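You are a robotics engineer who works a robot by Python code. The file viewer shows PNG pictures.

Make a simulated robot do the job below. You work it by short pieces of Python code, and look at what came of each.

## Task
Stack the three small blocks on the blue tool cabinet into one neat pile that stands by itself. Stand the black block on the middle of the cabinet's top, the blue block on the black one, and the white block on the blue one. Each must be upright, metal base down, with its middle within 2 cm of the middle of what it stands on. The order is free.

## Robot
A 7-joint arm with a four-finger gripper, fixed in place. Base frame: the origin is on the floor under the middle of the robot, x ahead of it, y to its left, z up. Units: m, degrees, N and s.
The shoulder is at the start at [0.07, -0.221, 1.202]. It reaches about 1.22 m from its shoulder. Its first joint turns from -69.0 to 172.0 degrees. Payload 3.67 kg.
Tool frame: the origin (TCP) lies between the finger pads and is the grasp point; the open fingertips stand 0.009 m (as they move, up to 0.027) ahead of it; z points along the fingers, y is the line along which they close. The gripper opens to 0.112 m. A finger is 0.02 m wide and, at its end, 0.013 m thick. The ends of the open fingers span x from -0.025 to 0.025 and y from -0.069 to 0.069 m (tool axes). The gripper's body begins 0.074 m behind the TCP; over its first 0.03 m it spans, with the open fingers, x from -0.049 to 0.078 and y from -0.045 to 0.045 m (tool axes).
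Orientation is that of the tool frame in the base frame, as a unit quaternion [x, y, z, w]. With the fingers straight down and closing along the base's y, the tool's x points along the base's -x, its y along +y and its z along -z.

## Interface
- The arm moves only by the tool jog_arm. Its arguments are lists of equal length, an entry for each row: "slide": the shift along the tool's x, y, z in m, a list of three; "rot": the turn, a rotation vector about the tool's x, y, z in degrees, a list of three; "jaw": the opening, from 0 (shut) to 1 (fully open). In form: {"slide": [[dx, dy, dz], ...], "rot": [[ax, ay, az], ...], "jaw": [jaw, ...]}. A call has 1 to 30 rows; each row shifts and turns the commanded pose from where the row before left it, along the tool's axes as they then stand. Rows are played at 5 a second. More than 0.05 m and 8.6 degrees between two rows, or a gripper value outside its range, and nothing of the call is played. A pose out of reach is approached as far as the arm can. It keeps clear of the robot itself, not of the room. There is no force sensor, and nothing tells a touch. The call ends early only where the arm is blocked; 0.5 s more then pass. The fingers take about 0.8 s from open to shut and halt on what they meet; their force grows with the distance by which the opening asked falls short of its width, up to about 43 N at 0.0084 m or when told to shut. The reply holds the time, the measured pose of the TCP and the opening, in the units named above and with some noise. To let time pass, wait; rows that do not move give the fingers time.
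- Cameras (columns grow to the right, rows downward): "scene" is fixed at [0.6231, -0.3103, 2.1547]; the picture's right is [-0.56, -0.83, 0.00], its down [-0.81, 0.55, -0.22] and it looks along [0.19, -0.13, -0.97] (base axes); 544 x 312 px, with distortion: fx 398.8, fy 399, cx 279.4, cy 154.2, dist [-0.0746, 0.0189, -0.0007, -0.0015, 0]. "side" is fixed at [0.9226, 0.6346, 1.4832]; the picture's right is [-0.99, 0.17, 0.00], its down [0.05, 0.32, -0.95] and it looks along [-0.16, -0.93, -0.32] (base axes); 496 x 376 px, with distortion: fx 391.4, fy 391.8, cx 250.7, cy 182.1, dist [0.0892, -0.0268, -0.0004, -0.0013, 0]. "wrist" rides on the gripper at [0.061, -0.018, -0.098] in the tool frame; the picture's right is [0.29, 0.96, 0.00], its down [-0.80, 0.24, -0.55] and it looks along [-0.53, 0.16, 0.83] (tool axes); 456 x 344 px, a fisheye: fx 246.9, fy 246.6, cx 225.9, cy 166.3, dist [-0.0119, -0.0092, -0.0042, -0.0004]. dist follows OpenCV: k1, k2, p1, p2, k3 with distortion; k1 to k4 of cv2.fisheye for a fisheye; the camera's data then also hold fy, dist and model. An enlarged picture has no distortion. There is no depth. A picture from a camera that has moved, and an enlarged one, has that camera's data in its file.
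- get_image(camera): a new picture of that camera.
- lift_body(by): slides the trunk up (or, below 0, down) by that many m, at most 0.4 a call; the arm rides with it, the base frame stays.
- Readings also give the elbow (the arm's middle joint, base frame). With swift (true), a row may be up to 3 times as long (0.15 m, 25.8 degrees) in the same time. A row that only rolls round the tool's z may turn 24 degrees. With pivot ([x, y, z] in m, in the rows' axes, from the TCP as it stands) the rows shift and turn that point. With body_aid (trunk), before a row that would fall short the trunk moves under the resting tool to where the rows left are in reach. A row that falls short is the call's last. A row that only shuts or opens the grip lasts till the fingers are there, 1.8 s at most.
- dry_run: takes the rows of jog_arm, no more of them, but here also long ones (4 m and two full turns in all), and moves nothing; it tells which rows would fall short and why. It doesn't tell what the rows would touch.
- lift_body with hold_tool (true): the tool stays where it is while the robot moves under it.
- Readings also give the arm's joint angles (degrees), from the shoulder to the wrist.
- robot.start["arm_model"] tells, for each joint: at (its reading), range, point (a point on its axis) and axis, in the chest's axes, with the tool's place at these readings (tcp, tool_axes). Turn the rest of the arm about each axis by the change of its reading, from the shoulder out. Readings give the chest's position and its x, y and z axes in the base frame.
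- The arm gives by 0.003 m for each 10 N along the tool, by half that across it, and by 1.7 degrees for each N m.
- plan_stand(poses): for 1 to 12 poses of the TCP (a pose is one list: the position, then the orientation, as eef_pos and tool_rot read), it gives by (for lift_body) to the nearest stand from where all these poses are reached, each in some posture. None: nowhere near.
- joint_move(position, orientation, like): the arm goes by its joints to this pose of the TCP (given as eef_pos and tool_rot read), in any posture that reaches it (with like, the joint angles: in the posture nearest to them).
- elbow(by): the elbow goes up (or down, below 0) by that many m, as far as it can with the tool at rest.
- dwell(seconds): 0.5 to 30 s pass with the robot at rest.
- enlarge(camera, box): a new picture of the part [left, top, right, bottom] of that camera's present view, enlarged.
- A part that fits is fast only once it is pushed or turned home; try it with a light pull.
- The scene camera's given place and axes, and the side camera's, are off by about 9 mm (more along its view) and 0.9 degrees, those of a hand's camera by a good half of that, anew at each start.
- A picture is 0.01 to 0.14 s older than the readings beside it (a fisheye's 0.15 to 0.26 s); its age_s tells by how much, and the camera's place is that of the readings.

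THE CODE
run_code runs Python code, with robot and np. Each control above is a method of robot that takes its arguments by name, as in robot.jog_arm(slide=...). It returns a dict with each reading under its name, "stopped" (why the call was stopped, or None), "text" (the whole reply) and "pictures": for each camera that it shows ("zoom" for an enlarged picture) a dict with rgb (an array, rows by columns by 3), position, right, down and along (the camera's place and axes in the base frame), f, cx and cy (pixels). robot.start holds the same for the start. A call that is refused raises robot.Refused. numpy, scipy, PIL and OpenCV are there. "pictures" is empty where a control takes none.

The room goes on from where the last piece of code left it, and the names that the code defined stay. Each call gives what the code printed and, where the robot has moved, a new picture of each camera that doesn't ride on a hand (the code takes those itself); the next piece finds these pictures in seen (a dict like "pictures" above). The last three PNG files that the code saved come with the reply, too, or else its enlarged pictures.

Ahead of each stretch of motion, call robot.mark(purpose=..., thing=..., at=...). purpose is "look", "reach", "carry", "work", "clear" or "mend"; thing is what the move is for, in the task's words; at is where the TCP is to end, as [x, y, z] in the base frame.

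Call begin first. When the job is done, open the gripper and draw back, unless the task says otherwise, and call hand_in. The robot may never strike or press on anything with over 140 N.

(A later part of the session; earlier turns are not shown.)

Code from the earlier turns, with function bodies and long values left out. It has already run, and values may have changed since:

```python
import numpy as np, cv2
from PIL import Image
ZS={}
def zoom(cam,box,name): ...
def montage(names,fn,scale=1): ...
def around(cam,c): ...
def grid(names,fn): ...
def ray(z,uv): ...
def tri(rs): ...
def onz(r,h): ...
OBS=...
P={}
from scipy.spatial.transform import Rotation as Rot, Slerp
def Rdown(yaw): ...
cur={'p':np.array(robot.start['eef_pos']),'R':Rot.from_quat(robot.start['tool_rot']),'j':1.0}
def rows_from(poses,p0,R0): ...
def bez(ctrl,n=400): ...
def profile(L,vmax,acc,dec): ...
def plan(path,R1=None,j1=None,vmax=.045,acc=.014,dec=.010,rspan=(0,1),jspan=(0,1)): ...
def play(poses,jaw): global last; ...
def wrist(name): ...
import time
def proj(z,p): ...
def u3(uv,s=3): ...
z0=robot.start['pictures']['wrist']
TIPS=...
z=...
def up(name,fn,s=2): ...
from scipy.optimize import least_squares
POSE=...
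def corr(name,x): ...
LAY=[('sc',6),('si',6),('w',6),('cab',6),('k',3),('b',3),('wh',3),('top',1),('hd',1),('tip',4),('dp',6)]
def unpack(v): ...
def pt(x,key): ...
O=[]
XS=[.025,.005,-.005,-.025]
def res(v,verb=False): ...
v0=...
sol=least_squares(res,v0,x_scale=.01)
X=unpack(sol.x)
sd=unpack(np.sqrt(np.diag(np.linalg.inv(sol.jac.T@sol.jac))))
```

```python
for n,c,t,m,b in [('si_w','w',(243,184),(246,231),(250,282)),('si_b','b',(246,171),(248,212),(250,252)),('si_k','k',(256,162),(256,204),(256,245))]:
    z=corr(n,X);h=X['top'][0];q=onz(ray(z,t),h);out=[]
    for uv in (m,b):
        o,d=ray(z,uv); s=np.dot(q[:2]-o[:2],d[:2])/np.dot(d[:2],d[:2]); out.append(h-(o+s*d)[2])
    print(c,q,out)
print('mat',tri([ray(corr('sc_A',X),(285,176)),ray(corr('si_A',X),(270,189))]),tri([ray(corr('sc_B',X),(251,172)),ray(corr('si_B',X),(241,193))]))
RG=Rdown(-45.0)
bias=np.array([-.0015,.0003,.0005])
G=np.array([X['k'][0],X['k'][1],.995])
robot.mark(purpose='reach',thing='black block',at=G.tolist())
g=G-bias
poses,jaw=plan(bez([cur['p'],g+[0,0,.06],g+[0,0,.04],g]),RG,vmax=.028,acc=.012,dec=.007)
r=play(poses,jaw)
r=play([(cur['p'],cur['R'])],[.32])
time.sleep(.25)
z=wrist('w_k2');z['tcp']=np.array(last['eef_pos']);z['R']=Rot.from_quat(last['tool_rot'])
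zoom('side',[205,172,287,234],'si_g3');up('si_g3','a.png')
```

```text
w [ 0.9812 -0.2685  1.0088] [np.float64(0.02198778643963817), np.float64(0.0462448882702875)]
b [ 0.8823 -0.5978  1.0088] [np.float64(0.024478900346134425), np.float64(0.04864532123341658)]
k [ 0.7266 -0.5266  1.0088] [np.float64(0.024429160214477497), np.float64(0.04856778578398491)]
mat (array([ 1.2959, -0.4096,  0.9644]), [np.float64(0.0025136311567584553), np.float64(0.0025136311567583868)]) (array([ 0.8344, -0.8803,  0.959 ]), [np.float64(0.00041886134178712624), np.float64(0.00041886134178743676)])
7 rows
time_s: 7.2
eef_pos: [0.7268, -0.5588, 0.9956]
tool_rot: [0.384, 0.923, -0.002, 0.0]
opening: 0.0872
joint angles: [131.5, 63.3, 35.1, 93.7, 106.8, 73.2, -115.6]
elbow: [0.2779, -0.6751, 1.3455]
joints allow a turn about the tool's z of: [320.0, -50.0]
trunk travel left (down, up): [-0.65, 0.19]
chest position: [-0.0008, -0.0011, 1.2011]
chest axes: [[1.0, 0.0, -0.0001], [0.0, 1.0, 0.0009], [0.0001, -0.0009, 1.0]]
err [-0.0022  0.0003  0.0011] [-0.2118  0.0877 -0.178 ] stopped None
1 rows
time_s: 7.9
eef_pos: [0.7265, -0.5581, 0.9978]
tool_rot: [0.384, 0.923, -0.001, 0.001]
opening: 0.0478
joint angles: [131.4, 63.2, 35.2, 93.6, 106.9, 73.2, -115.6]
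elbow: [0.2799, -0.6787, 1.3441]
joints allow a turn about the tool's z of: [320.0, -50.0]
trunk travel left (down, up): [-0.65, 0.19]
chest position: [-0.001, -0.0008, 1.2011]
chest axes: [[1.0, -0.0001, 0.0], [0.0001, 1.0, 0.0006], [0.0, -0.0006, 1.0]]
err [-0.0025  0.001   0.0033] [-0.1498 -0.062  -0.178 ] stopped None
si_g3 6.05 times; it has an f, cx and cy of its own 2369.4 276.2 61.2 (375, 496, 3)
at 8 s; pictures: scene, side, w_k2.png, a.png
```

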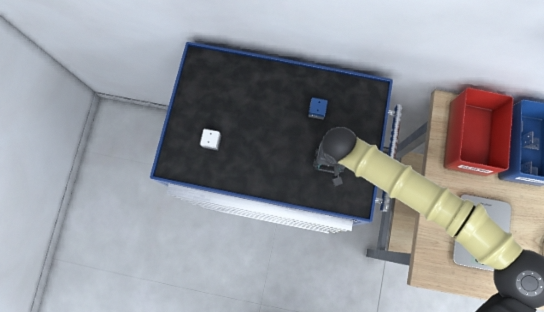

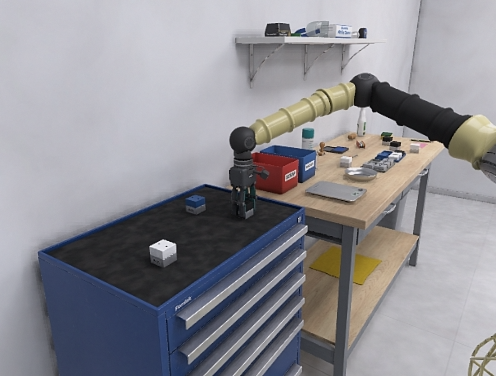

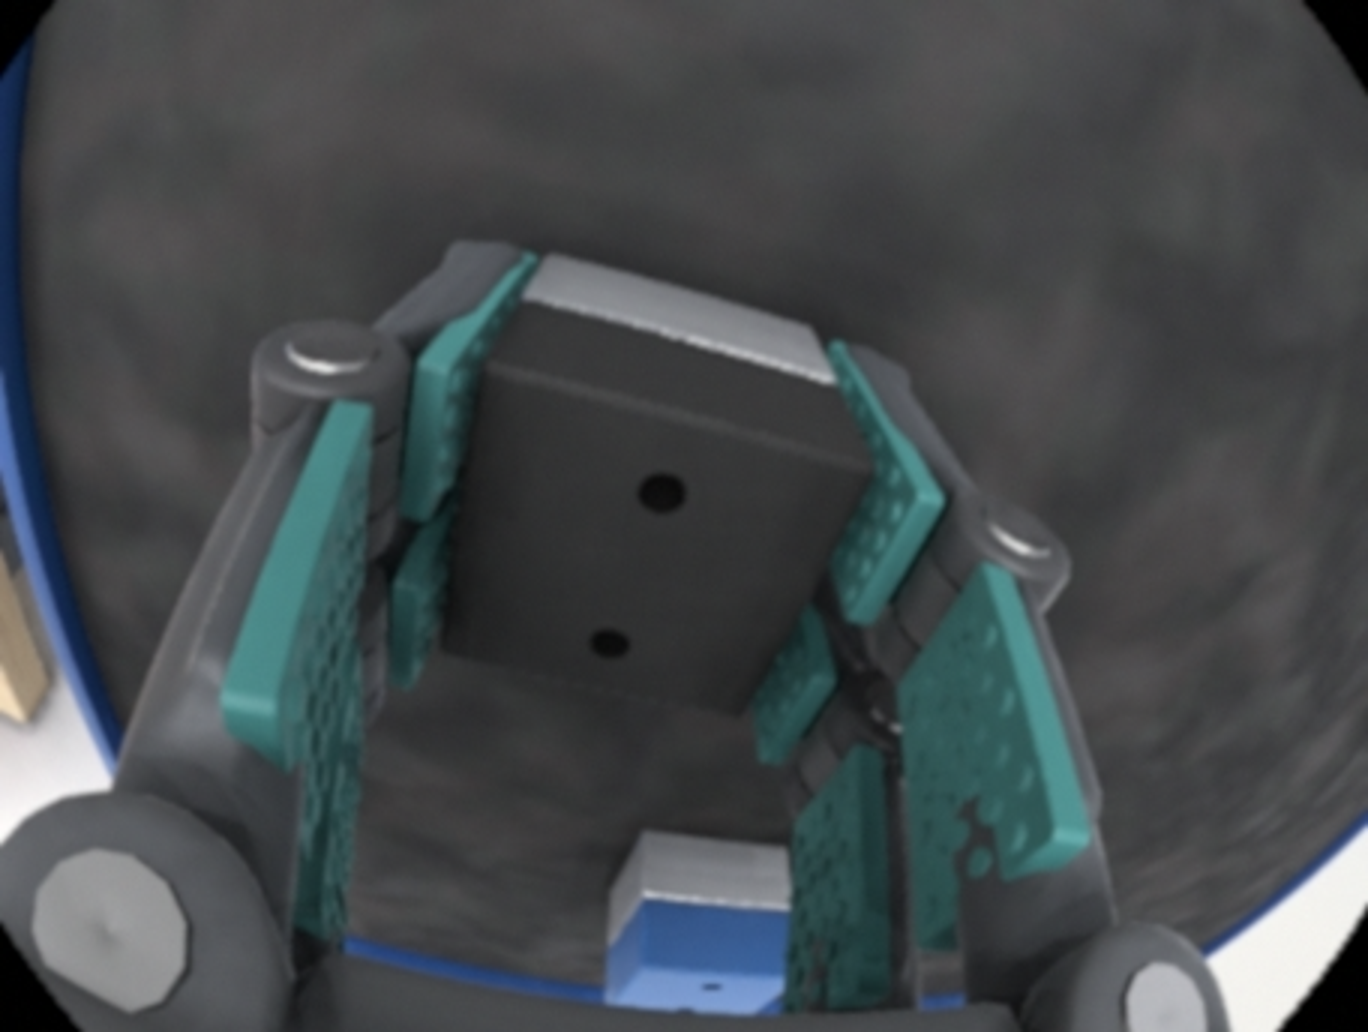

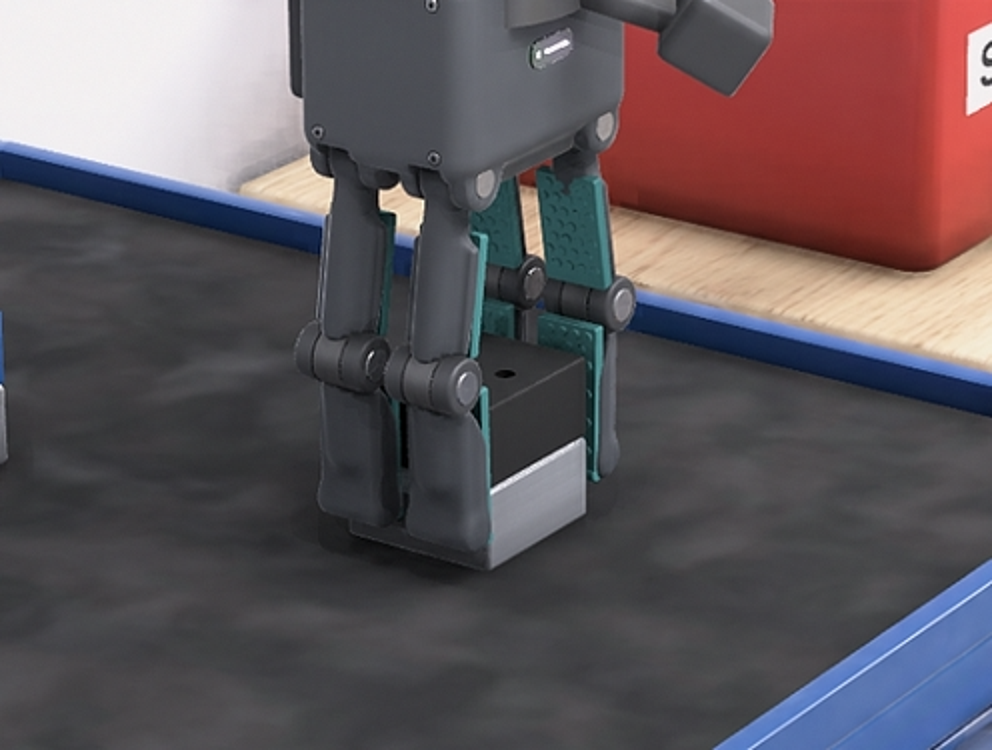

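```python
CEN=X['cab'][:2].copy()
off=np.array([X['k'][0],X['k'][1]])-np.array(last['eef_pos'][:2])
G=np.r_[CEN-off,.9975]
robot.mark(purpose='carry',thing='black block',at=G.tolist())
bias=np.array([-.0022,.0004,.001])
g=G-bias
p0=cur['p']
poses,jaw=plan(bez([p0,p0+[0,0,.06],p0+[0,0,.085],g+[0,0,.085],g+[0,0,.06],g]),RG,vmax=.035,acc=.010,dec=.005)
r=play(poses,jaw)
time.sleep(.25)
z=wrist('w_k3');z['tcp']=np.array(last['eef_pos']);z['R']=Rot.from_quat(last['tool_rot'])
def zoomat(cam,p,name):
    c=proj(robot.start['pictures'][cam],p);return zoom(cam,around(cam,[int(c[0]),int(c[1])]),name)
zoomat('side',[*CEN,1.0],'si_g4');up('si_g4','a.png')
```

```text
14 rows
time_s: 11.2
eef_pos: [0.9139, -0.4883, 0.9977]
tool_rot: [0.384, 0.923, -0.001, 0.0]
opening: 0.036
joint angles: [114.1, 41.5, 44.1, 64.7, 119.7, 73.0, -123.5]
elbow: [0.4489, -0.5425, 1.3434]
joints allow a turn about the tool's z of: [310.0, -50.0]
trunk travel left (down, up): [-0.65, 0.19]
chest position: [0.0002, -0.0025, 1.2031]
chest axes: [[1.0, 0.0001, -0.0004], [-0.0001, 1.0, 0.0008], [0.0004, -0.0008, 1.0]]
err [0.0013 0.0004 0.0012] [-0.1059  0.0439 -0.178 ] stopped None
si_g4 6.07 times; it has an f, cx and cy of its own 2376.3 596.2 -11.5 (375, 496, 3)
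at 11 s; pictures: scene, side, w_k3.png, a.png
```

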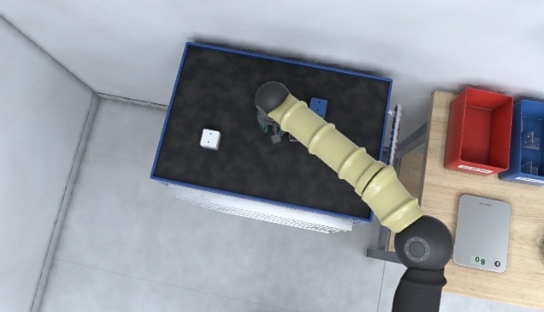

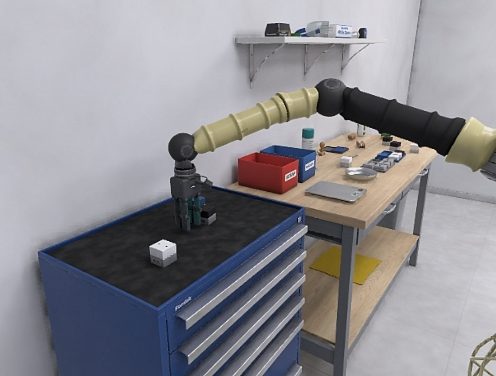

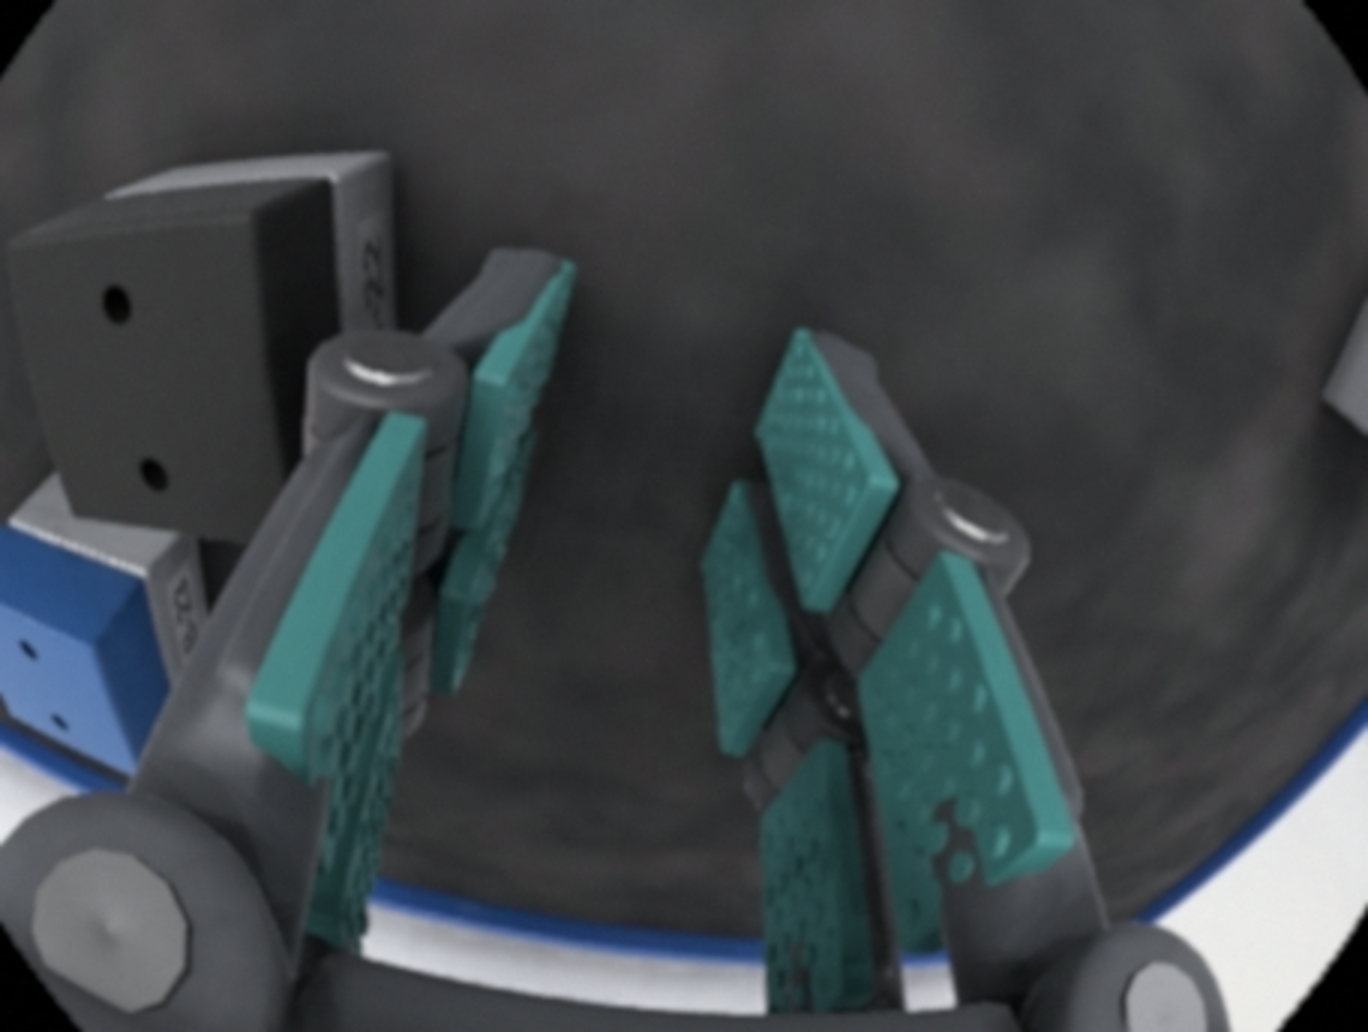

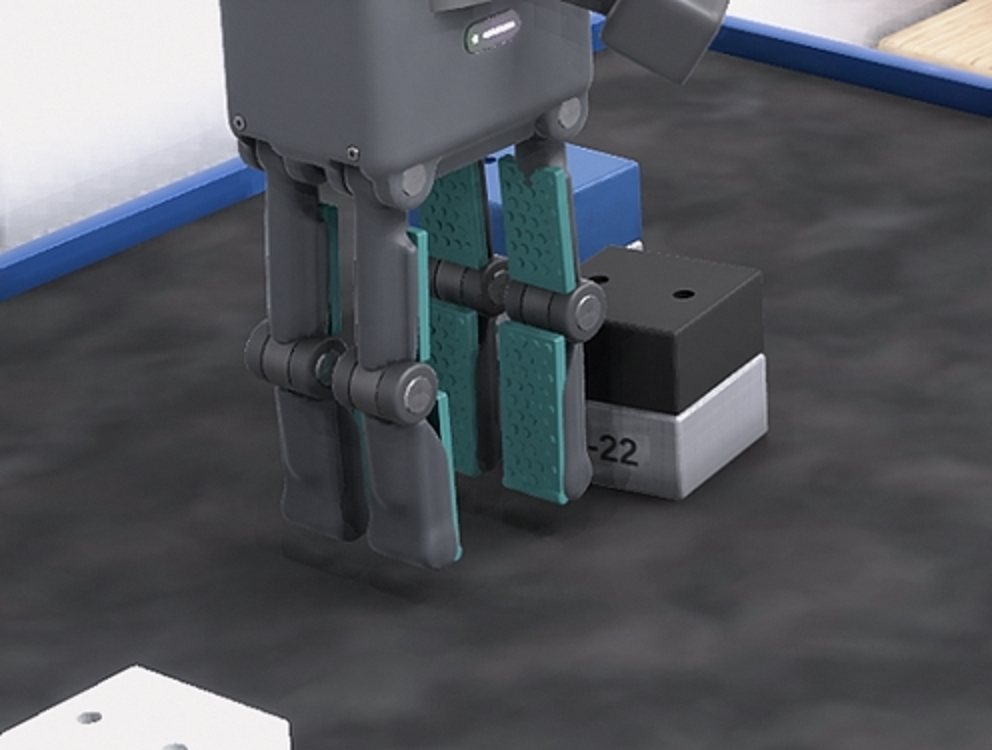

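```python
z=corr('w_k3',X)
for k,uv in dict(k2=(117,304),k1=(153,473),b2=(28,650),b1=(59,722)).items():
    print(k,onz(ray(z,u3(uv)),X['top'][0]),pt(X,k))
zs=corr('si_g4',X)
for uv in [(683,294),(598,279),(762,270),(676,334)]:print(onz(ray(zs,u3(uv,2)),X['top'][0]))
zz=ZS['w_k3']
for sg,l in((-1,[(572,263),(503,378)]),(1,[(803,330),(893,482)])):
    for uv in l:
        o,d=ray(z,u3(uv));o=zz['R'].inv().apply(o-zz['tcp']);d=zz['R'].inv().apply(d)
        print(sg,o+d*(.025-o[0])/d[0])
z=corr('w_k2',X);zz=ZS['w_k2']
for sg,l in((-1,[(535,256),(447,368)]),(1,[(832,343),(928,497)])):
    for uv in l:
        o,d=ray(z,u3(uv));o=zz['R'].inv().apply(o-zz['tcp']);d=zz['R'].inv().apply(d)
        print('held',sg,o+d*(.025-o[0])/d[0])
zoomat('scene',[.89,-.53,1.0],'sc_g4');up('sc_g4','a.png')
zoomat('side',[*CEN,1.0],'si_g5');up('si_g5','b.png')
r=robot.get_image(camera='wrist');print(r['text'])
zoom('wrist',[110,50,360,300],'wz');up('wz','c.png')
```

```text
k2 [ 0.8454 -0.5248  1.0088] [ 0.7183 -0.5496  1.0088]
k1 [ 0.8662 -0.5393  1.0088] [ 0.7367 -0.568   1.0088]
b2 [ 0.8735 -0.6168  1.0088] [ 0.8738 -0.6207  1.0088]
b1 [ 0.8916 -0.6354  1.0088] [ 0.8923 -0.6389  1.0088]
[ 0.8454 -0.5286  1.0088]
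[ 0.8668 -0.5434  1.0088]
[ 0.8233 -0.5413  1.0088]
[ 0.8494 -0.5019  1.0088]
-1 [ 0.025  -0.0194  0.0357]
-1 [ 0.025  -0.0208 -0.0121]
1 [0.025  0.0215 0.0358]
1 [ 0.025   0.0256 -0.0116]
held -1 [ 0.025  -0.0241  0.0241]
held -1 [ 0.025  -0.0254 -0.0194]
held 1 [0.025  0.0235 0.0234]
held 1 [ 0.025   0.0267 -0.0192]
sc_g4 6.01 times; it has an f, cx and cy of its own 2398.4 207.8 314.5 (314, 544, 3)
si_g5 6.07 times; it has an f, cx and cy of its own 2376.3 596.2 -11.5 (375, 496, 3)
taken
wz 1.45 times; it has an f, cx and cy of its own 357.4 207.0 207.8 (456, 456, 3)
at 11 s; pictures: a.png, b.png, c.png
```

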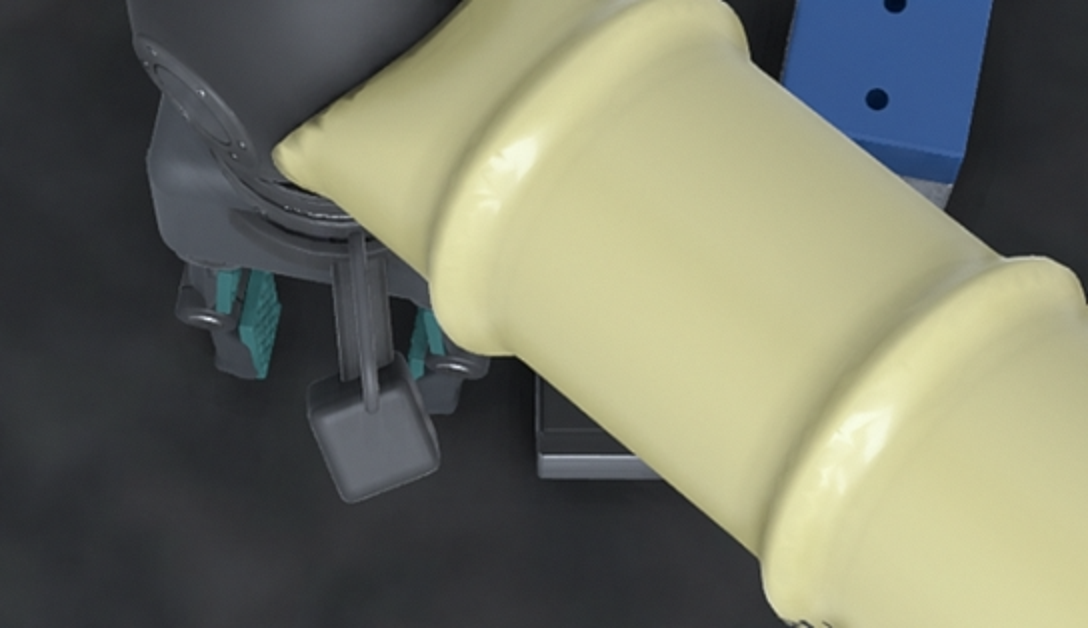

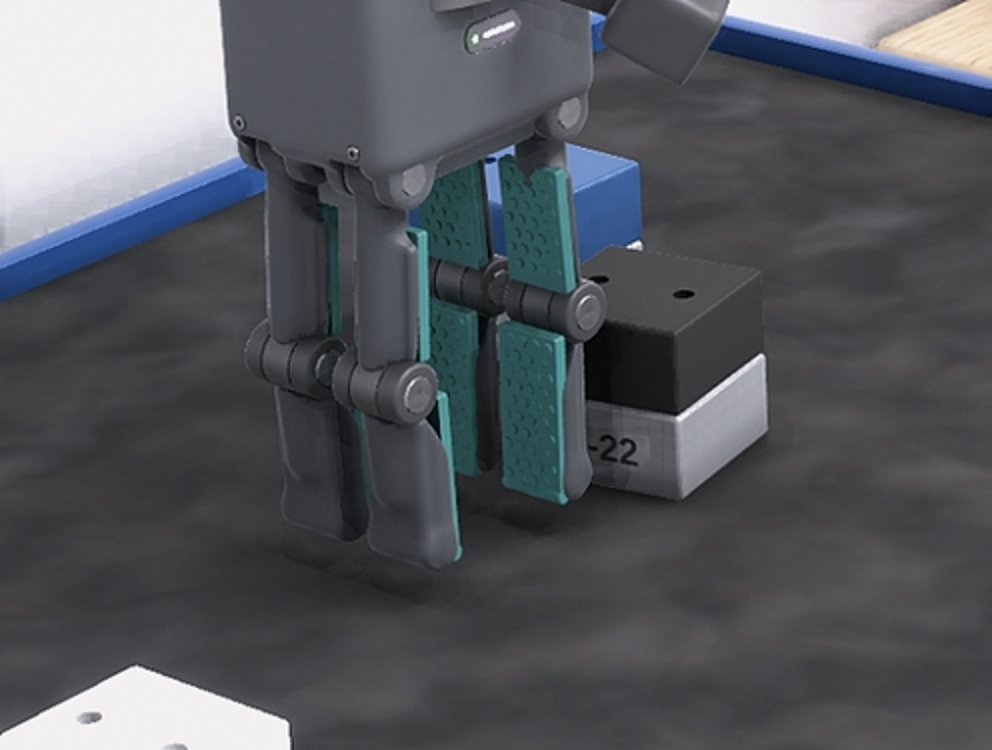

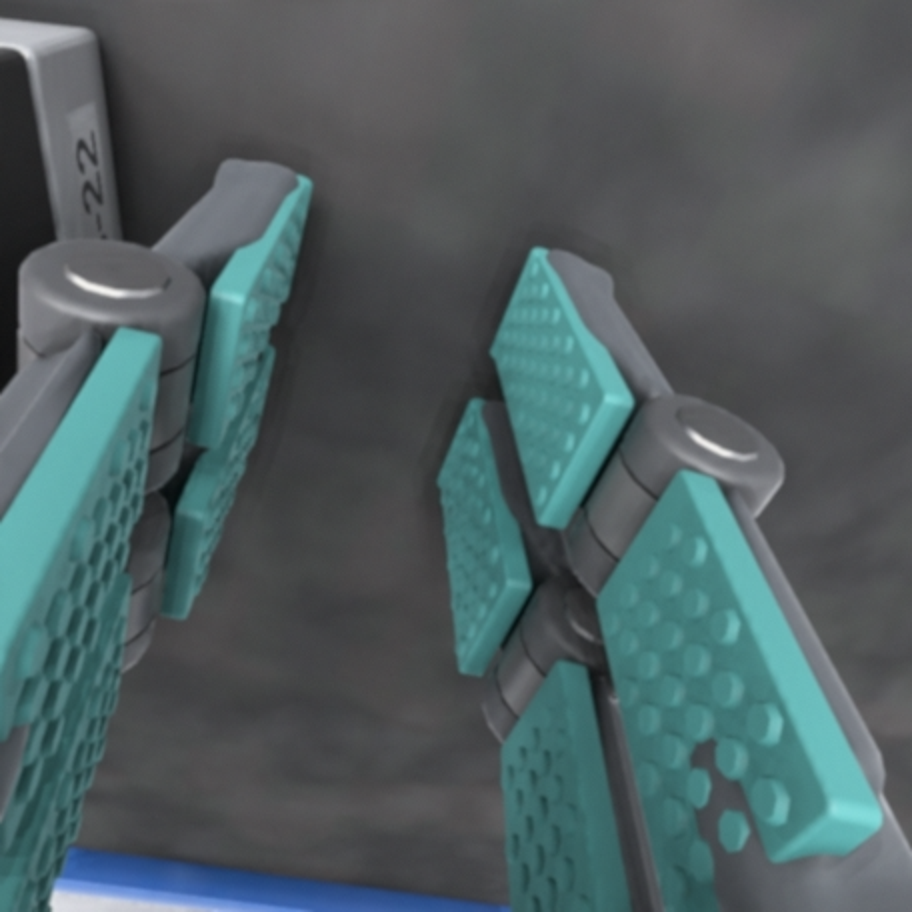

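```python
def campose(z):
    # TCP pose implied by a wrist picture
    z0=robot.start['pictures']['wrist']
    M0=np.c_[z0['right'],z0['down'],z0['along']];R0=Rot.from_quat(robot.start['tool_rot'])
    Mt=R0.inv().as_matrix()@M0; pt_=R0.inv().apply(z0['position']-np.array(robot.start['eef_pos']))
    R=Rot.from_matrix(np.c_[z['right'],z['down'],z['along']]@np.linalg.inv(Mt))
    return z['position']-R.apply(pt_),R
for n in('w_k','w_k2','w_k3'):
    p,R=campose(ZS[n]);print(n,p,ZS[n]['tcp'],(R*RG.inv()).as_rotvec(degrees=True))
for i in range(3):
    z=robot.get_image(camera='wrist')['pictures']['wrist'];p,R=campose(z);print(p,(R*RG.inv()).as_rotvec(degrees=True))
z=wrist('w_k4');z['tcp'],z['R']=campose(z)
zc=corr('w_k4',X)
for k,uv in dict(k2=(117,304),k1=(153,473),b2=(28,650),b1=(59,722)).items():
    print(k,onz(ray(zc,u3(uv)),X['top'][0]),pt(X,k))
zc=corr('sc_g4',X)
print('blue scene',onz(ray(zc,u3((877,99),2)),X['top'][0]))
print('black scene bottom edge',onz(ray(zc,u3((539,478),2)),.9605),onz(ray(zc,u3((660,478),2)),.9605))
print(cur['p'])
```

```text
w_k [ 0.7414 -0.5686  1.0854] [ 0.7415 -0.5686  1.0855] [-0.2841  0.0016  0.0337]
w_k2 [ 0.7272 -0.5578  0.9963] [ 0.7265 -0.5581  0.9978] [-0.1851 -0.0061 -0.0029]
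w_k3 [ 0.9122 -0.486   0.9961] [ 0.9139 -0.4883  0.9977] [-0.1962  0.0151  0.0368]
[ 0.9122 -0.486   0.9961] [-0.1962  0.0151  0.0368]
[ 0.9122 -0.486   0.9961] [-0.1962  0.0151  0.0368]
[ 0.9122 -0.486   0.9961] [-0.1962  0.0151  0.0368]
k2 [ 0.8454 -0.5248  1.0088] [ 0.7183 -0.5496  1.0088]
k1 [ 0.8662 -0.5393  1.0088] [ 0.7367 -0.568   1.0088]
b2 [ 0.8735 -0.6168  1.0088] [ 0.8738 -0.6207  1.0088]
b1 [ 0.8916 -0.6354  1.0088] [ 0.8923 -0.6389  1.0088]
blue scene [ 0.8743 -0.6206  1.0088]
black scene bottom edge [ 0.8496 -0.5032  0.9605] [ 0.8323 -0.529   0.9605]
[ 0.9126 -0.4887  0.9965]
at 11 s; pictures: w_k4.png
```

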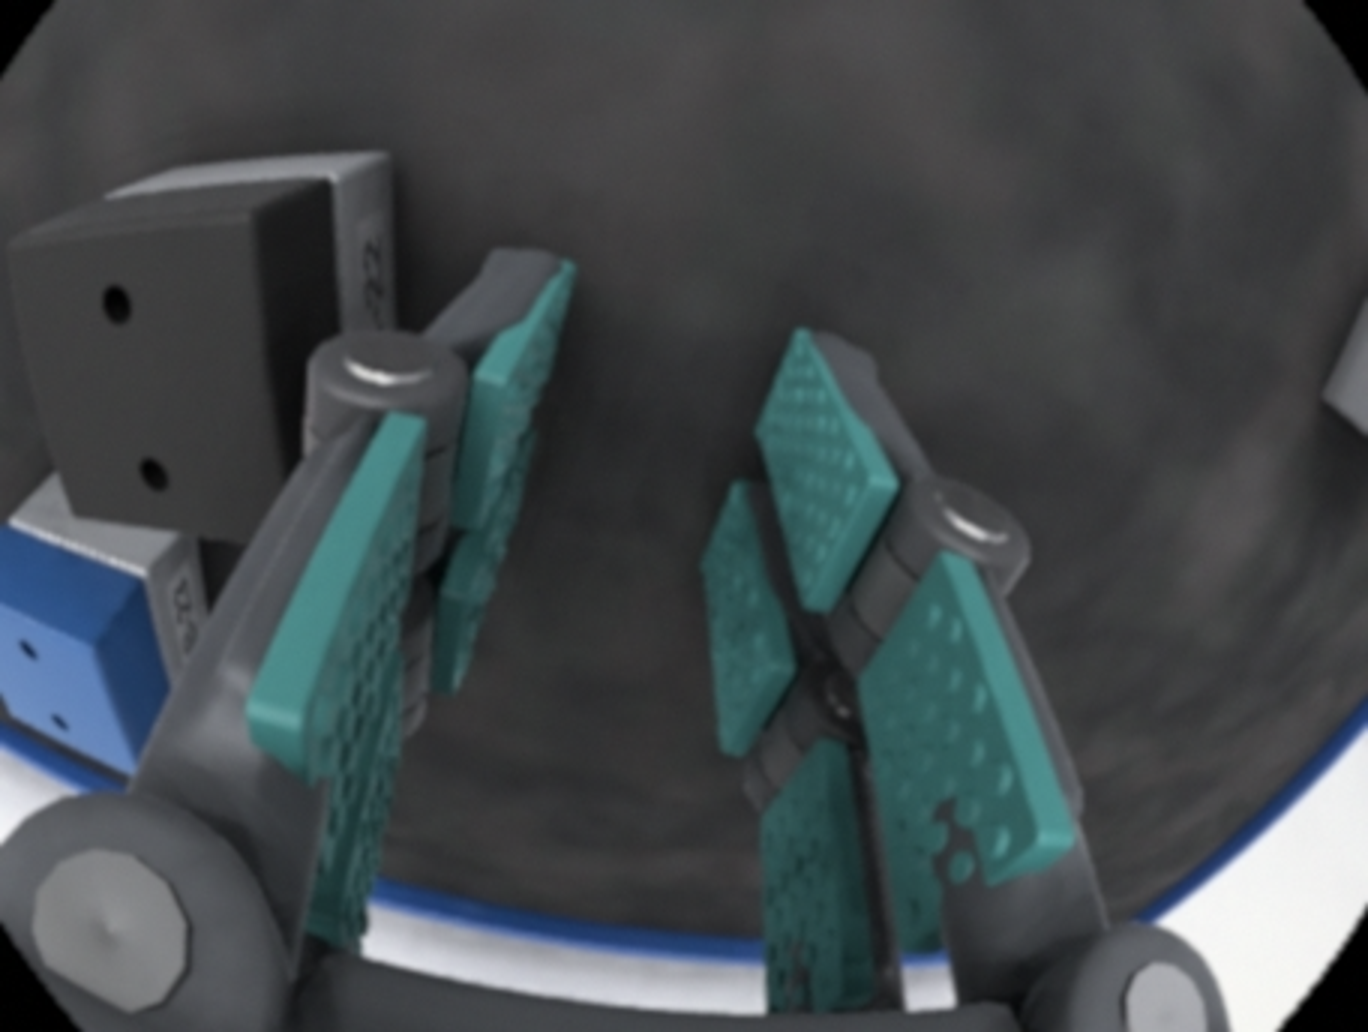

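```python
bias=np.array([-.0012,.0008,.001])
G=np.array([.8558,-.536,.994]);g=G-bias;p0=cur['p']
robot.mark(purpose='mend',thing='black block',at=G.tolist())
path=bez([p0,p0+[0,0,.075],p0+[0,0,.105],g+[0,0,.105],g+[0,0,.075],g])
poses,jaw=plan(path,Rdown(-34.4),.76,vmax=.028,acc=.010,dec=.006,rspan=(.25,.7),jspan=(.2,.45))
for (p,R),j in zip(poses,jaw):print(p,round(j,2))
r=play(poses,jaw)
r=play([(cur['p'],cur['R'])]*2,[0,0])
time.sleep(.25)
z=wrist('w_k5');z['tcp'],z['R']=campose(z);print(z['tcp'])
zoomat('side',[.856,-.536,1.0],'si_g6');up('si_g6','a.png')
```

```text
[ 0.9126 -0.4887  1.0013] 0.32
[ 0.9126 -0.4887  1.015 ] 0.32
[ 0.9117 -0.4895  1.0374] 0.32
[ 0.9072 -0.4934  1.0629] 0.52
[ 0.894  -0.5048  1.0817] 0.74
[ 0.8748 -0.5214  1.0799] 0.76
[ 0.8624 -0.5321  1.06  ] 0.76
[ 0.8582 -0.5358  1.0366] 0.76
[ 0.8572 -0.5366  1.0178] 0.76
[ 0.857  -0.5368  1.0042] 0.76
[ 0.857  -0.5368  0.996 ] 0.76
[ 0.857  -0.5368  0.993 ] 0.76
12 rows
time_s: 14.0
eef_pos: [0.8579, -0.5371, 0.9931]
tool_rot: [0.299, 0.954, -0.003, 0.0]
opening: 0.0849
joint angles: [118.0, 49.4, 42.5, 73.1, 115.4, 72.4, -133.2]
elbow: [0.3994, -0.601, 1.3446]
joints allow a turn about the tool's z of: [330.0, -40.0]
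trunk travel left (down, up): [-0.65, 0.19]
chest position: [0.0003, -0.0025, 1.2031]
chest axes: [[1.0, -0.0001, -0.0004], [0.0001, 1.0, 0.0008], [0.0004, -0.0008, 1.0]]
err [ 0.0009 -0.0003  0.0001] [-0.3285  0.1017 -0.4038] stopped None
2 rows
time_s: 15.0
eef_pos: [0.8576, -0.5364, 0.9932]
tool_rot: [0.299, 0.954, -0.002, -0.001]
opening: 0.0477
joint angles: [118.0, 49.4, 42.5, 73.1, 115.4, 72.4, -133.2]
elbow: [0.3973, -0.6028, 1.3469]
joints allow a turn about the tool's z of: [330.0, -40.0]
trunk travel left (down, up): [-0.65, 0.19]
chest position: [0.0001, -0.0027, 1.2032]
chest axes: [[1.0, 0.0, -0.0002], [0.0, 1.0, 0.0009], [0.0002, -0.0009, 1.0]]
err [0.0006 0.0004 0.0002] [-0.1851  0.1773 -0.4038] stopped None
[ 0.8558 -0.5363  0.9928]
si_g6 6.06 times; it has an f, cx and cy of its own 2373.2 493.4 30.9 (375, 496, 3)
at 15 s; pictures: scene, side, w_k5.png, a.png
```

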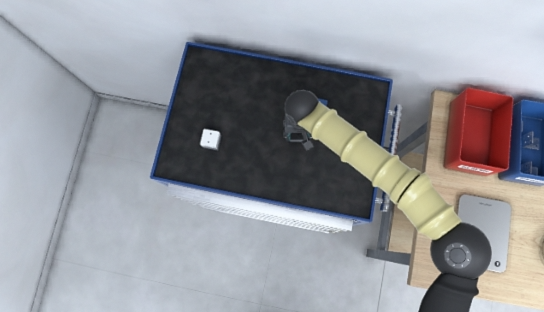

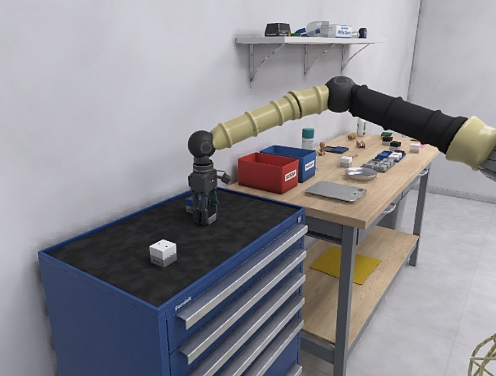

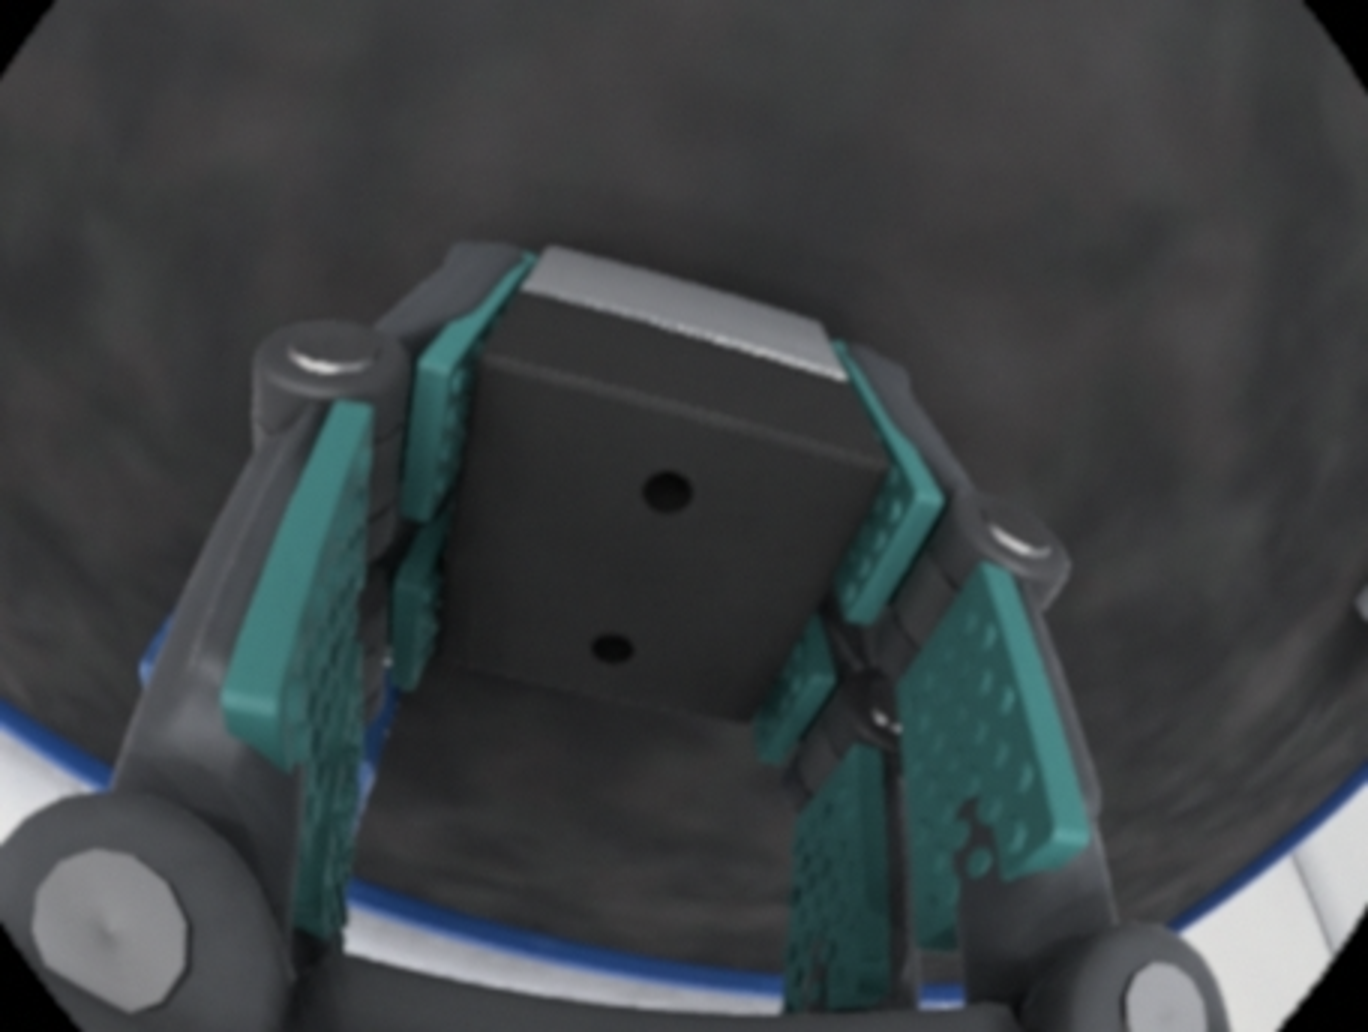

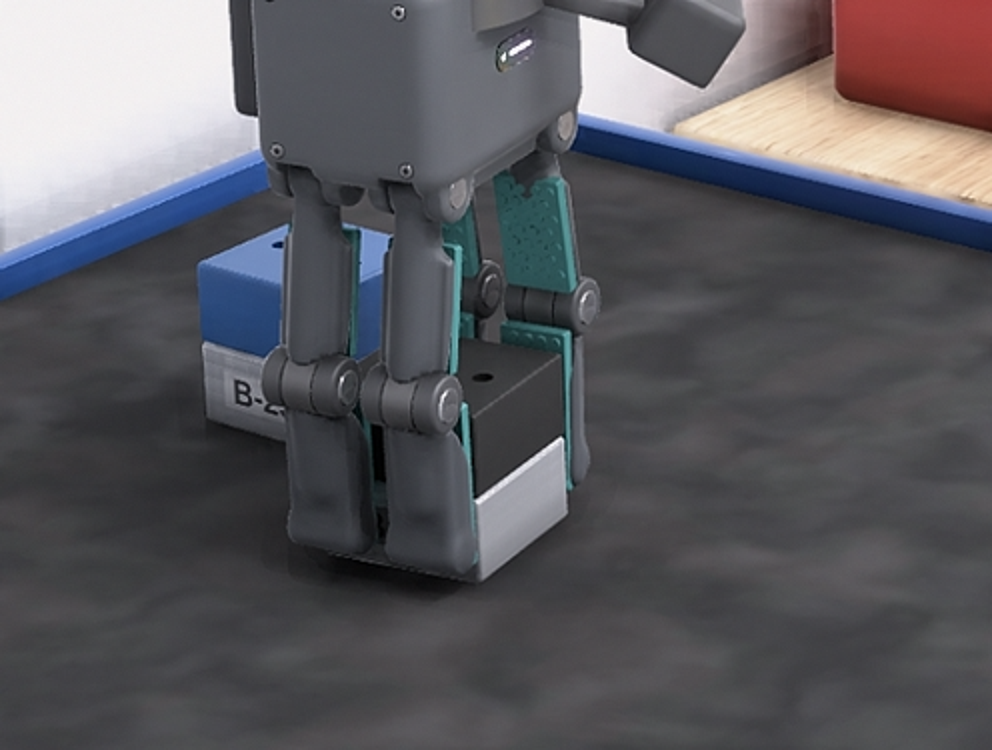

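```python
bias=np.array([-.0004,.0006,.0003])
zgrip=cur['p'][2]
G=np.r_[CEN,.9935];g=np.r_[CEN-bias[:2],zgrip];p0=cur['p']
robot.mark(purpose='carry',thing='black block',at=G.tolist())
path=bez([p0,p0+[0,0,.03],g+[0,0,.03],g+[0,0,.012]])
poses,jaw=plan(path,RG,vmax=.022,acc=.007,dec=.006,rspan=(.15,.9))
r=play(poses,jaw)
time.sleep(.25)
z=wrist('w_k6');z['tcp'],z['R']=campose(z);print(z['tcp'])
def holes(name,guess,rad=13):
    g=cv2.cvtColor(ZS[name]['rgb'],cv2.COLOR_RGB2GRAY).astype(float);out=[]
    for u,v in guess:
        for it in range(3):
            u0,v0=int(round(u)),int(round(v));w=g[v0-rad:v0+rad+1,u0-rad:u0+rad+1]
            th=(np.percentile(w,75)+w.min())/2;m=np.clip(th-w,0,None)
            yy,xx=np.mgrid[-rad:rad+1,-rad:rad+1];u=u0+(m*xx).sum()/m.sum();v=v0+(m*yy).sum()/m.sum()
        out.append((u,v))
    return np.array(out)
def inhand(name,h):
    # middle of the top face in the tool frame, from the two holes
    z=corr(name,X);q=[]
    for uv in h:
        o,d=ray(z,uv);q.append((z['R'].inv().apply(o-z['tcp']),z['R'].inv().apply(d)))
    zs=np.linspace(-.04,.01,501);dd=[np.linalg.norm(onz(q[0],a)-onz(q[1],a)) for a in zs]
    a=np.interp(X['hd'][0],dd,zs);A,B=onz(q[0],a),onz(q[1],a)
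    return (A+B)/2,np.degrees(np.arctan2((A-B)[1],(A-B)[0]))
for n in('w_k2','w_k5','w_k6'):
    ZS[n]['tcp'],ZS[n]['R']=campose(ZS[n])
    h=holes(n,[(221,164),(203,215)]);print(n,h.ravel(),inhand(n,h))
zoomat('side',[*CEN,1.0],'si_g7');up('si_g7','a.png')
```

```text
8 rows
time_s: 17.1
eef_pos: [0.9135, -0.4897, 1.0041]
tool_rot: [0.381, 0.925, 0.0, -0.001]
opening: 0.0477
joint angles: [114.6, 41.5, 43.6, 64.8, 120.2, 73.2, -123.9]
elbow: [0.4527, -0.5489, 1.3501]
joints allow a turn about the tool's z of: [310.0, -50.0]
trunk travel left (down, up): [-0.65, 0.19]
chest position: [0.0011, -0.0006, 1.202]
chest axes: [[1.0, 0.0001, -0.0007], [-0.0001, 1.0, 0.0008], [0.0007, -0.0008, 1.0]]
err [ 0.0016 -0.0001 -0.0009] [0.0438 0.1058 0.2273] stopped None
[ 0.9122 -0.4892  1.0045]
w_k2 [220.2672 163.6917 202.6509 214.093 ] (array([-0.0008, -0.0005, -0.0125]), np.float64(0.20233523201613615))
w_k5 [222.1528 162.7959 203.6829 215.6949] (array([ 0.002 , -0.0006, -0.0161]), np.float64(-0.01876885049909849))
w_k6 [221.8608 162.8274 203.3044 215.5241] (array([ 0.0018, -0.0007, -0.0158]), np.float64(0.14740305950094873))
si_g7 6.07 times; it has an f, cx and cy of its own 2376.3 596.2 -11.5 (375, 496, 3)
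at 17 s; pictures: scene, side, w_k6.png, a.png
```

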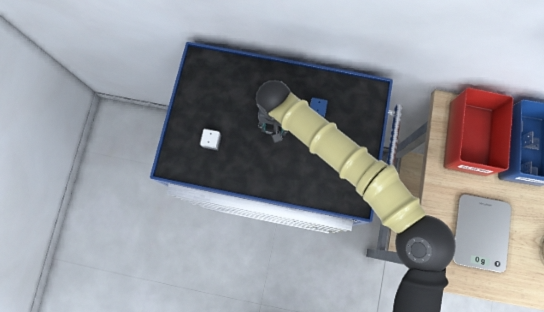

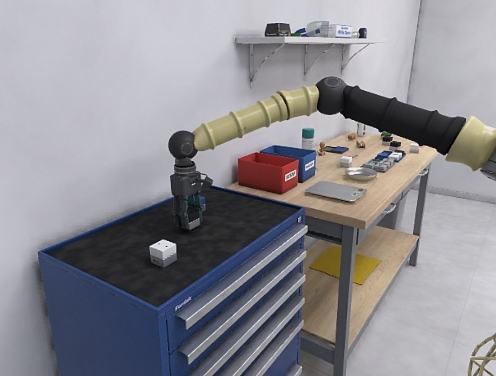

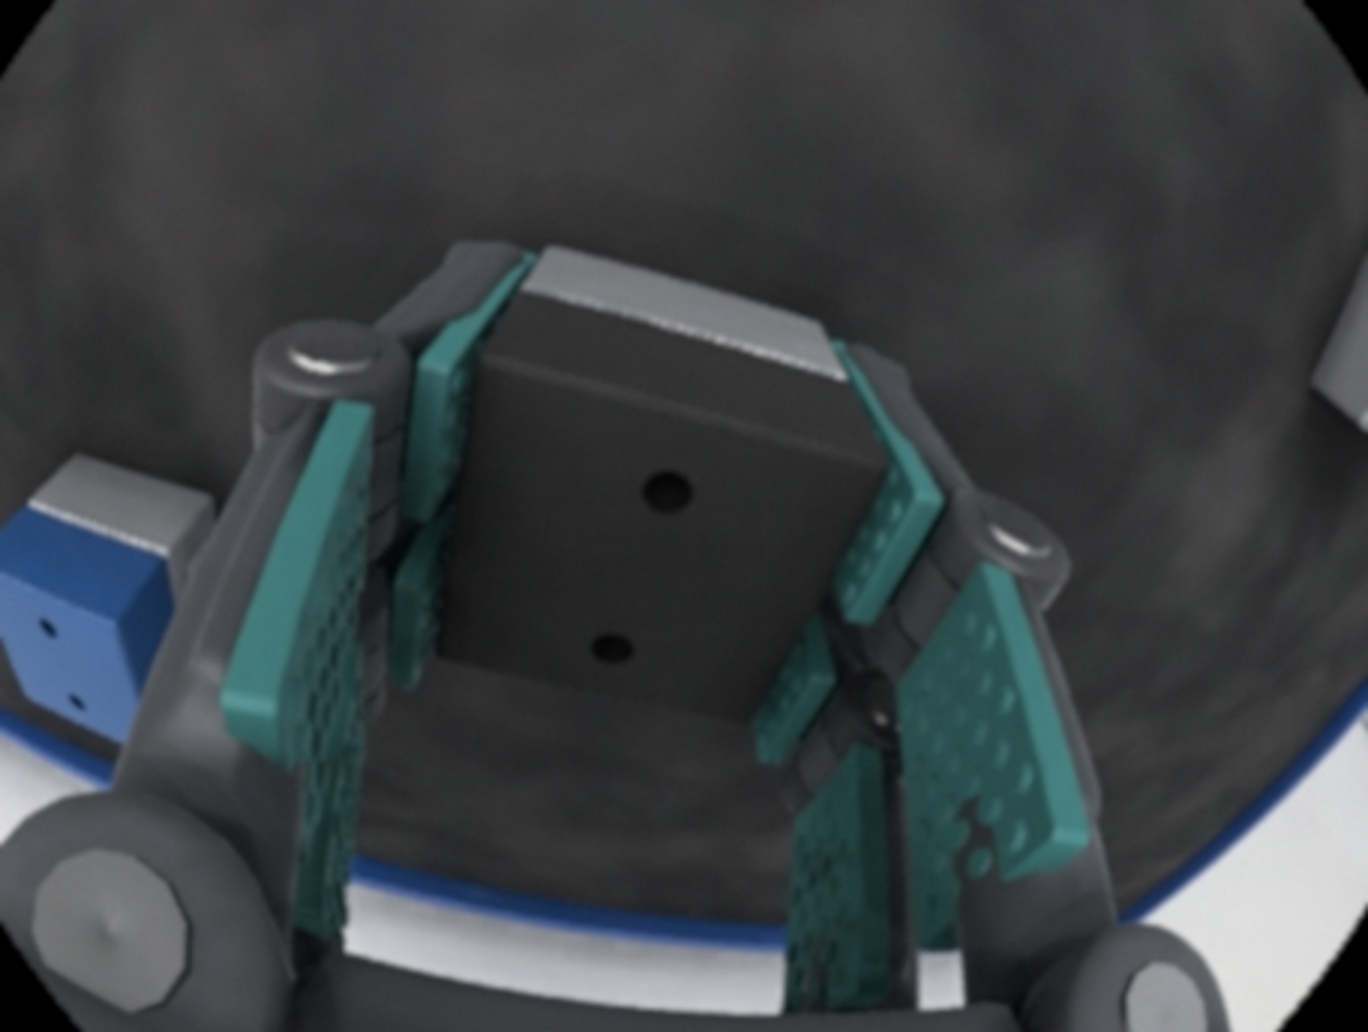

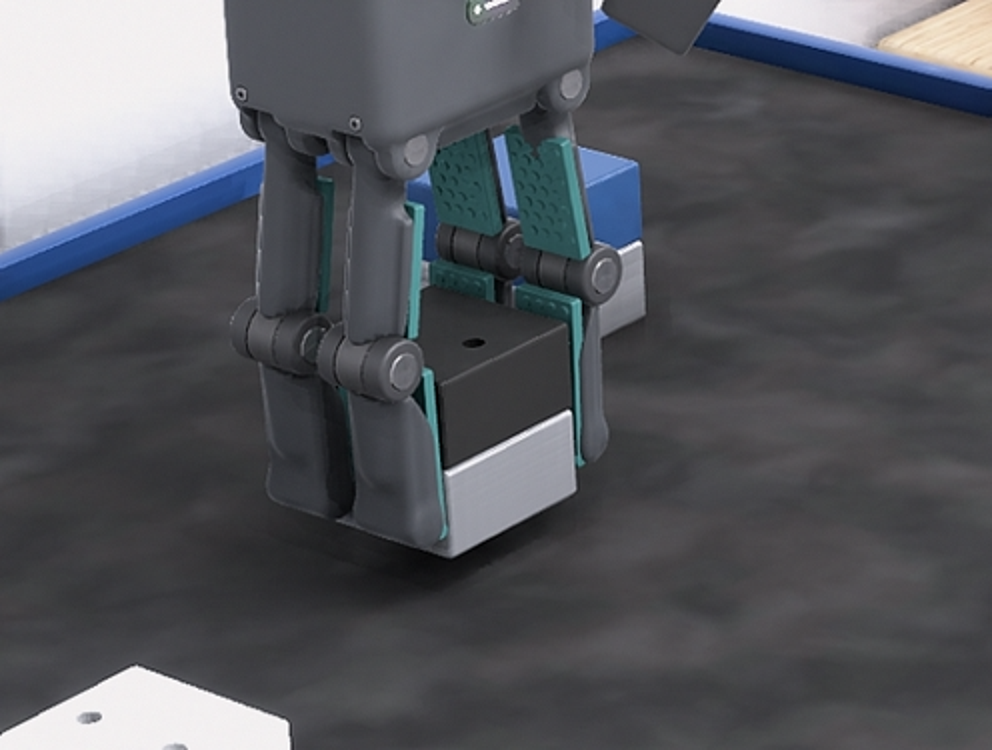

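```python
g=np.r_[cur['p'][:2],zgrip-.0007];p0=cur['p']
poses=[(p0+(g-p0)*f,RG) for f in(.4,.8,1.)]
r=play(poses,[0]*3)
KP=cur['p'].copy()
robot.mark(purpose='clear',thing='black block',at=[*CEN,1.05])
r=play([(cur['p'],RG)],[.76])
G=np.array([X['b'][0],X['b'][1],.9935]);bias=np.array([0,.0003,0]);g=G-bias;p0=cur['p']
robot.mark(purpose='reach',thing='blue block',at=G.tolist())
path=bez([p0,p0+[0,0,.085],p0+[0,0,.115],g+[0,0,.115],g+[0,0,.085],g])
poses,jaw=plan(path,RG,.76,vmax=.035,acc=.011,dec=.007)
for (p,R),j in zip(poses,jaw):print(p,round(j,2))
r=play(poses,jaw)
r=play([(cur['p'],cur['R'])]*2,[0,0])
time.sleep(.25)
z=wrist('w_b1');z['tcp'],z['R']=campose(z);print(z['tcp'])
h=holes('w_b1',[(221,164),(203,215)]);print(h.ravel(),inhand('w_b1',h))
zoomat('side',[.9,-.53,1.0],'si_g8');up('si_g8','a.png')
zoomat('scene',[*CEN,1.0],'sc_g8');up('sc_g8','b.png')
```

```text
3 rows
time_s: 18.0
eef_pos: [0.9116, -0.4894, 0.9931]
tool_rot: [0.381, 0.925, -0.001, 0.0]
opening: 0.0477
joint angles: [113.9, 41.6, 43.6, 64.9, 119.9, 72.4, -123.8]
elbow: [0.4533, -0.5501, 1.3426]
joints allow a turn about the tool's z of: [310.0, -50.0]
trunk travel left (down, up): [-0.65, 0.19]
chest position: [0.0007, -0.0004, 1.2021]
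chest axes: [[1.0, 0.0, -0.0003], [0.0, 1.0, 0.0007], [0.0003, -0.0007, 1.0]]
err [-0.0003  0.0002  0.0008] [-0.1058  0.0438  0.2273] stopped None
1 rows
time_s: 18.8
eef_pos: [0.9115, -0.4891, 0.9911]
tool_rot: [0.381, 0.925, -0.001, 0.0]
opening: 0.0857
joint angles: [113.8, 41.6, 43.6, 65.0, 119.9, 72.3, -123.8]
elbow: [0.4533, -0.5501, 1.3426]
joints allow a turn about the tool's z of: [310.0, -50.0]
trunk travel left (down, up): [-0.65, 0.19]
chest position: [0.0006, -0.0004, 1.202]
chest axes: [[1.0, 0.0, -0.0003], [0.0, 1.0, 0.0007], [0.0003, -0.0007, 1.0]]
err [-0.0004  0.0005 -0.0012] [-0.1058  0.0438  0.2273] stopped None
[ 0.9119 -0.4896  0.9976] 0.76
[ 0.9118 -0.4898  1.0123] 0.76
[ 0.9114 -0.4917  1.0364] 0.76
[ 0.9092 -0.5028  1.0659] 0.76
[ 0.904  -0.5279  1.0852] 0.76
[ 0.8976 -0.559   1.0913] 0.76
[ 0.8912 -0.5903  1.0863] 0.76
[ 0.886  -0.6159  1.0682] 0.76
[ 0.8837 -0.6269  1.0432] 0.76
[ 0.8832 -0.6296  1.0219] 0.76
[ 0.8831 -0.63    1.0064] 0.76
[ 0.883  -0.6301  0.9969] 0.76
[ 0.883  -0.6301  0.9935] 0.76
13 rows
time_s: 21.7
eef_pos: [0.883, -0.6291, 0.9937]
tool_rot: [0.381, 0.925, -0.001, -0.001]
opening: 0.0857
joint angles: [113.3, 48.3, 43.2, 58.3, 119.0, 75.1, -135.4]
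elbow: [0.4186, -0.5946, 1.3234]
joints allow a turn about the tool's z of: [320.0, -40.0]
trunk travel left (down, up): [-0.65, 0.19]
chest position: [0.0008, -0.0008, 1.2016]
chest axes: [[1.0, -0.0001, -0.0004], [0.0001, 1.0, 0.001], [0.0004, -0.001, 1.0]]
err [-0.      0.001   0.0002] [-0.062   0.1497  0.2273] stopped None
2 rows
time_s: 23.1
eef_pos: [0.8833, -0.6299, 0.9928]
tool_rot: [0.381, 0.925, 0.0, -0.001]
opening: 0.0477
joint angles: [113.3, 48.3, 43.3, 58.2, 119.0, 75.2, -135.4]
elbow: [0.416, -0.5905, 1.3255]
joints allow a turn about the tool's z of: [320.0, -40.0]
trunk travel left (down, up): [-0.65, 0.19]
chest position: [0.0007, -0.0008, 1.2017]
chest axes: [[1.0, 0.0, -0.0004], [0.0, 1.0, 0.001], [0.0004, -0.001, 1.0]]
err [ 0.0003  0.0002 -0.0007] [0.0438 0.1058 0.2273] stopped None
[ 0.8831 -0.6287  0.994 ]
[220.452  166.7372 202.6572 217.759 ] (array([-0.0004, -0.0005, -0.0149]), np.float64(0.016543724816410473))
si_g8 6.07 times; it has an f, cx and cy of its own 2376.3 577.9 24.5 (375, 496, 3)
sc_g8 6.02 times; it has an f, cx and cy of its own 2402.3 298.3 302.6 (314, 544, 3)
at 23 s; pictures: scene, side, w_b1.png, a.png, b.png
```

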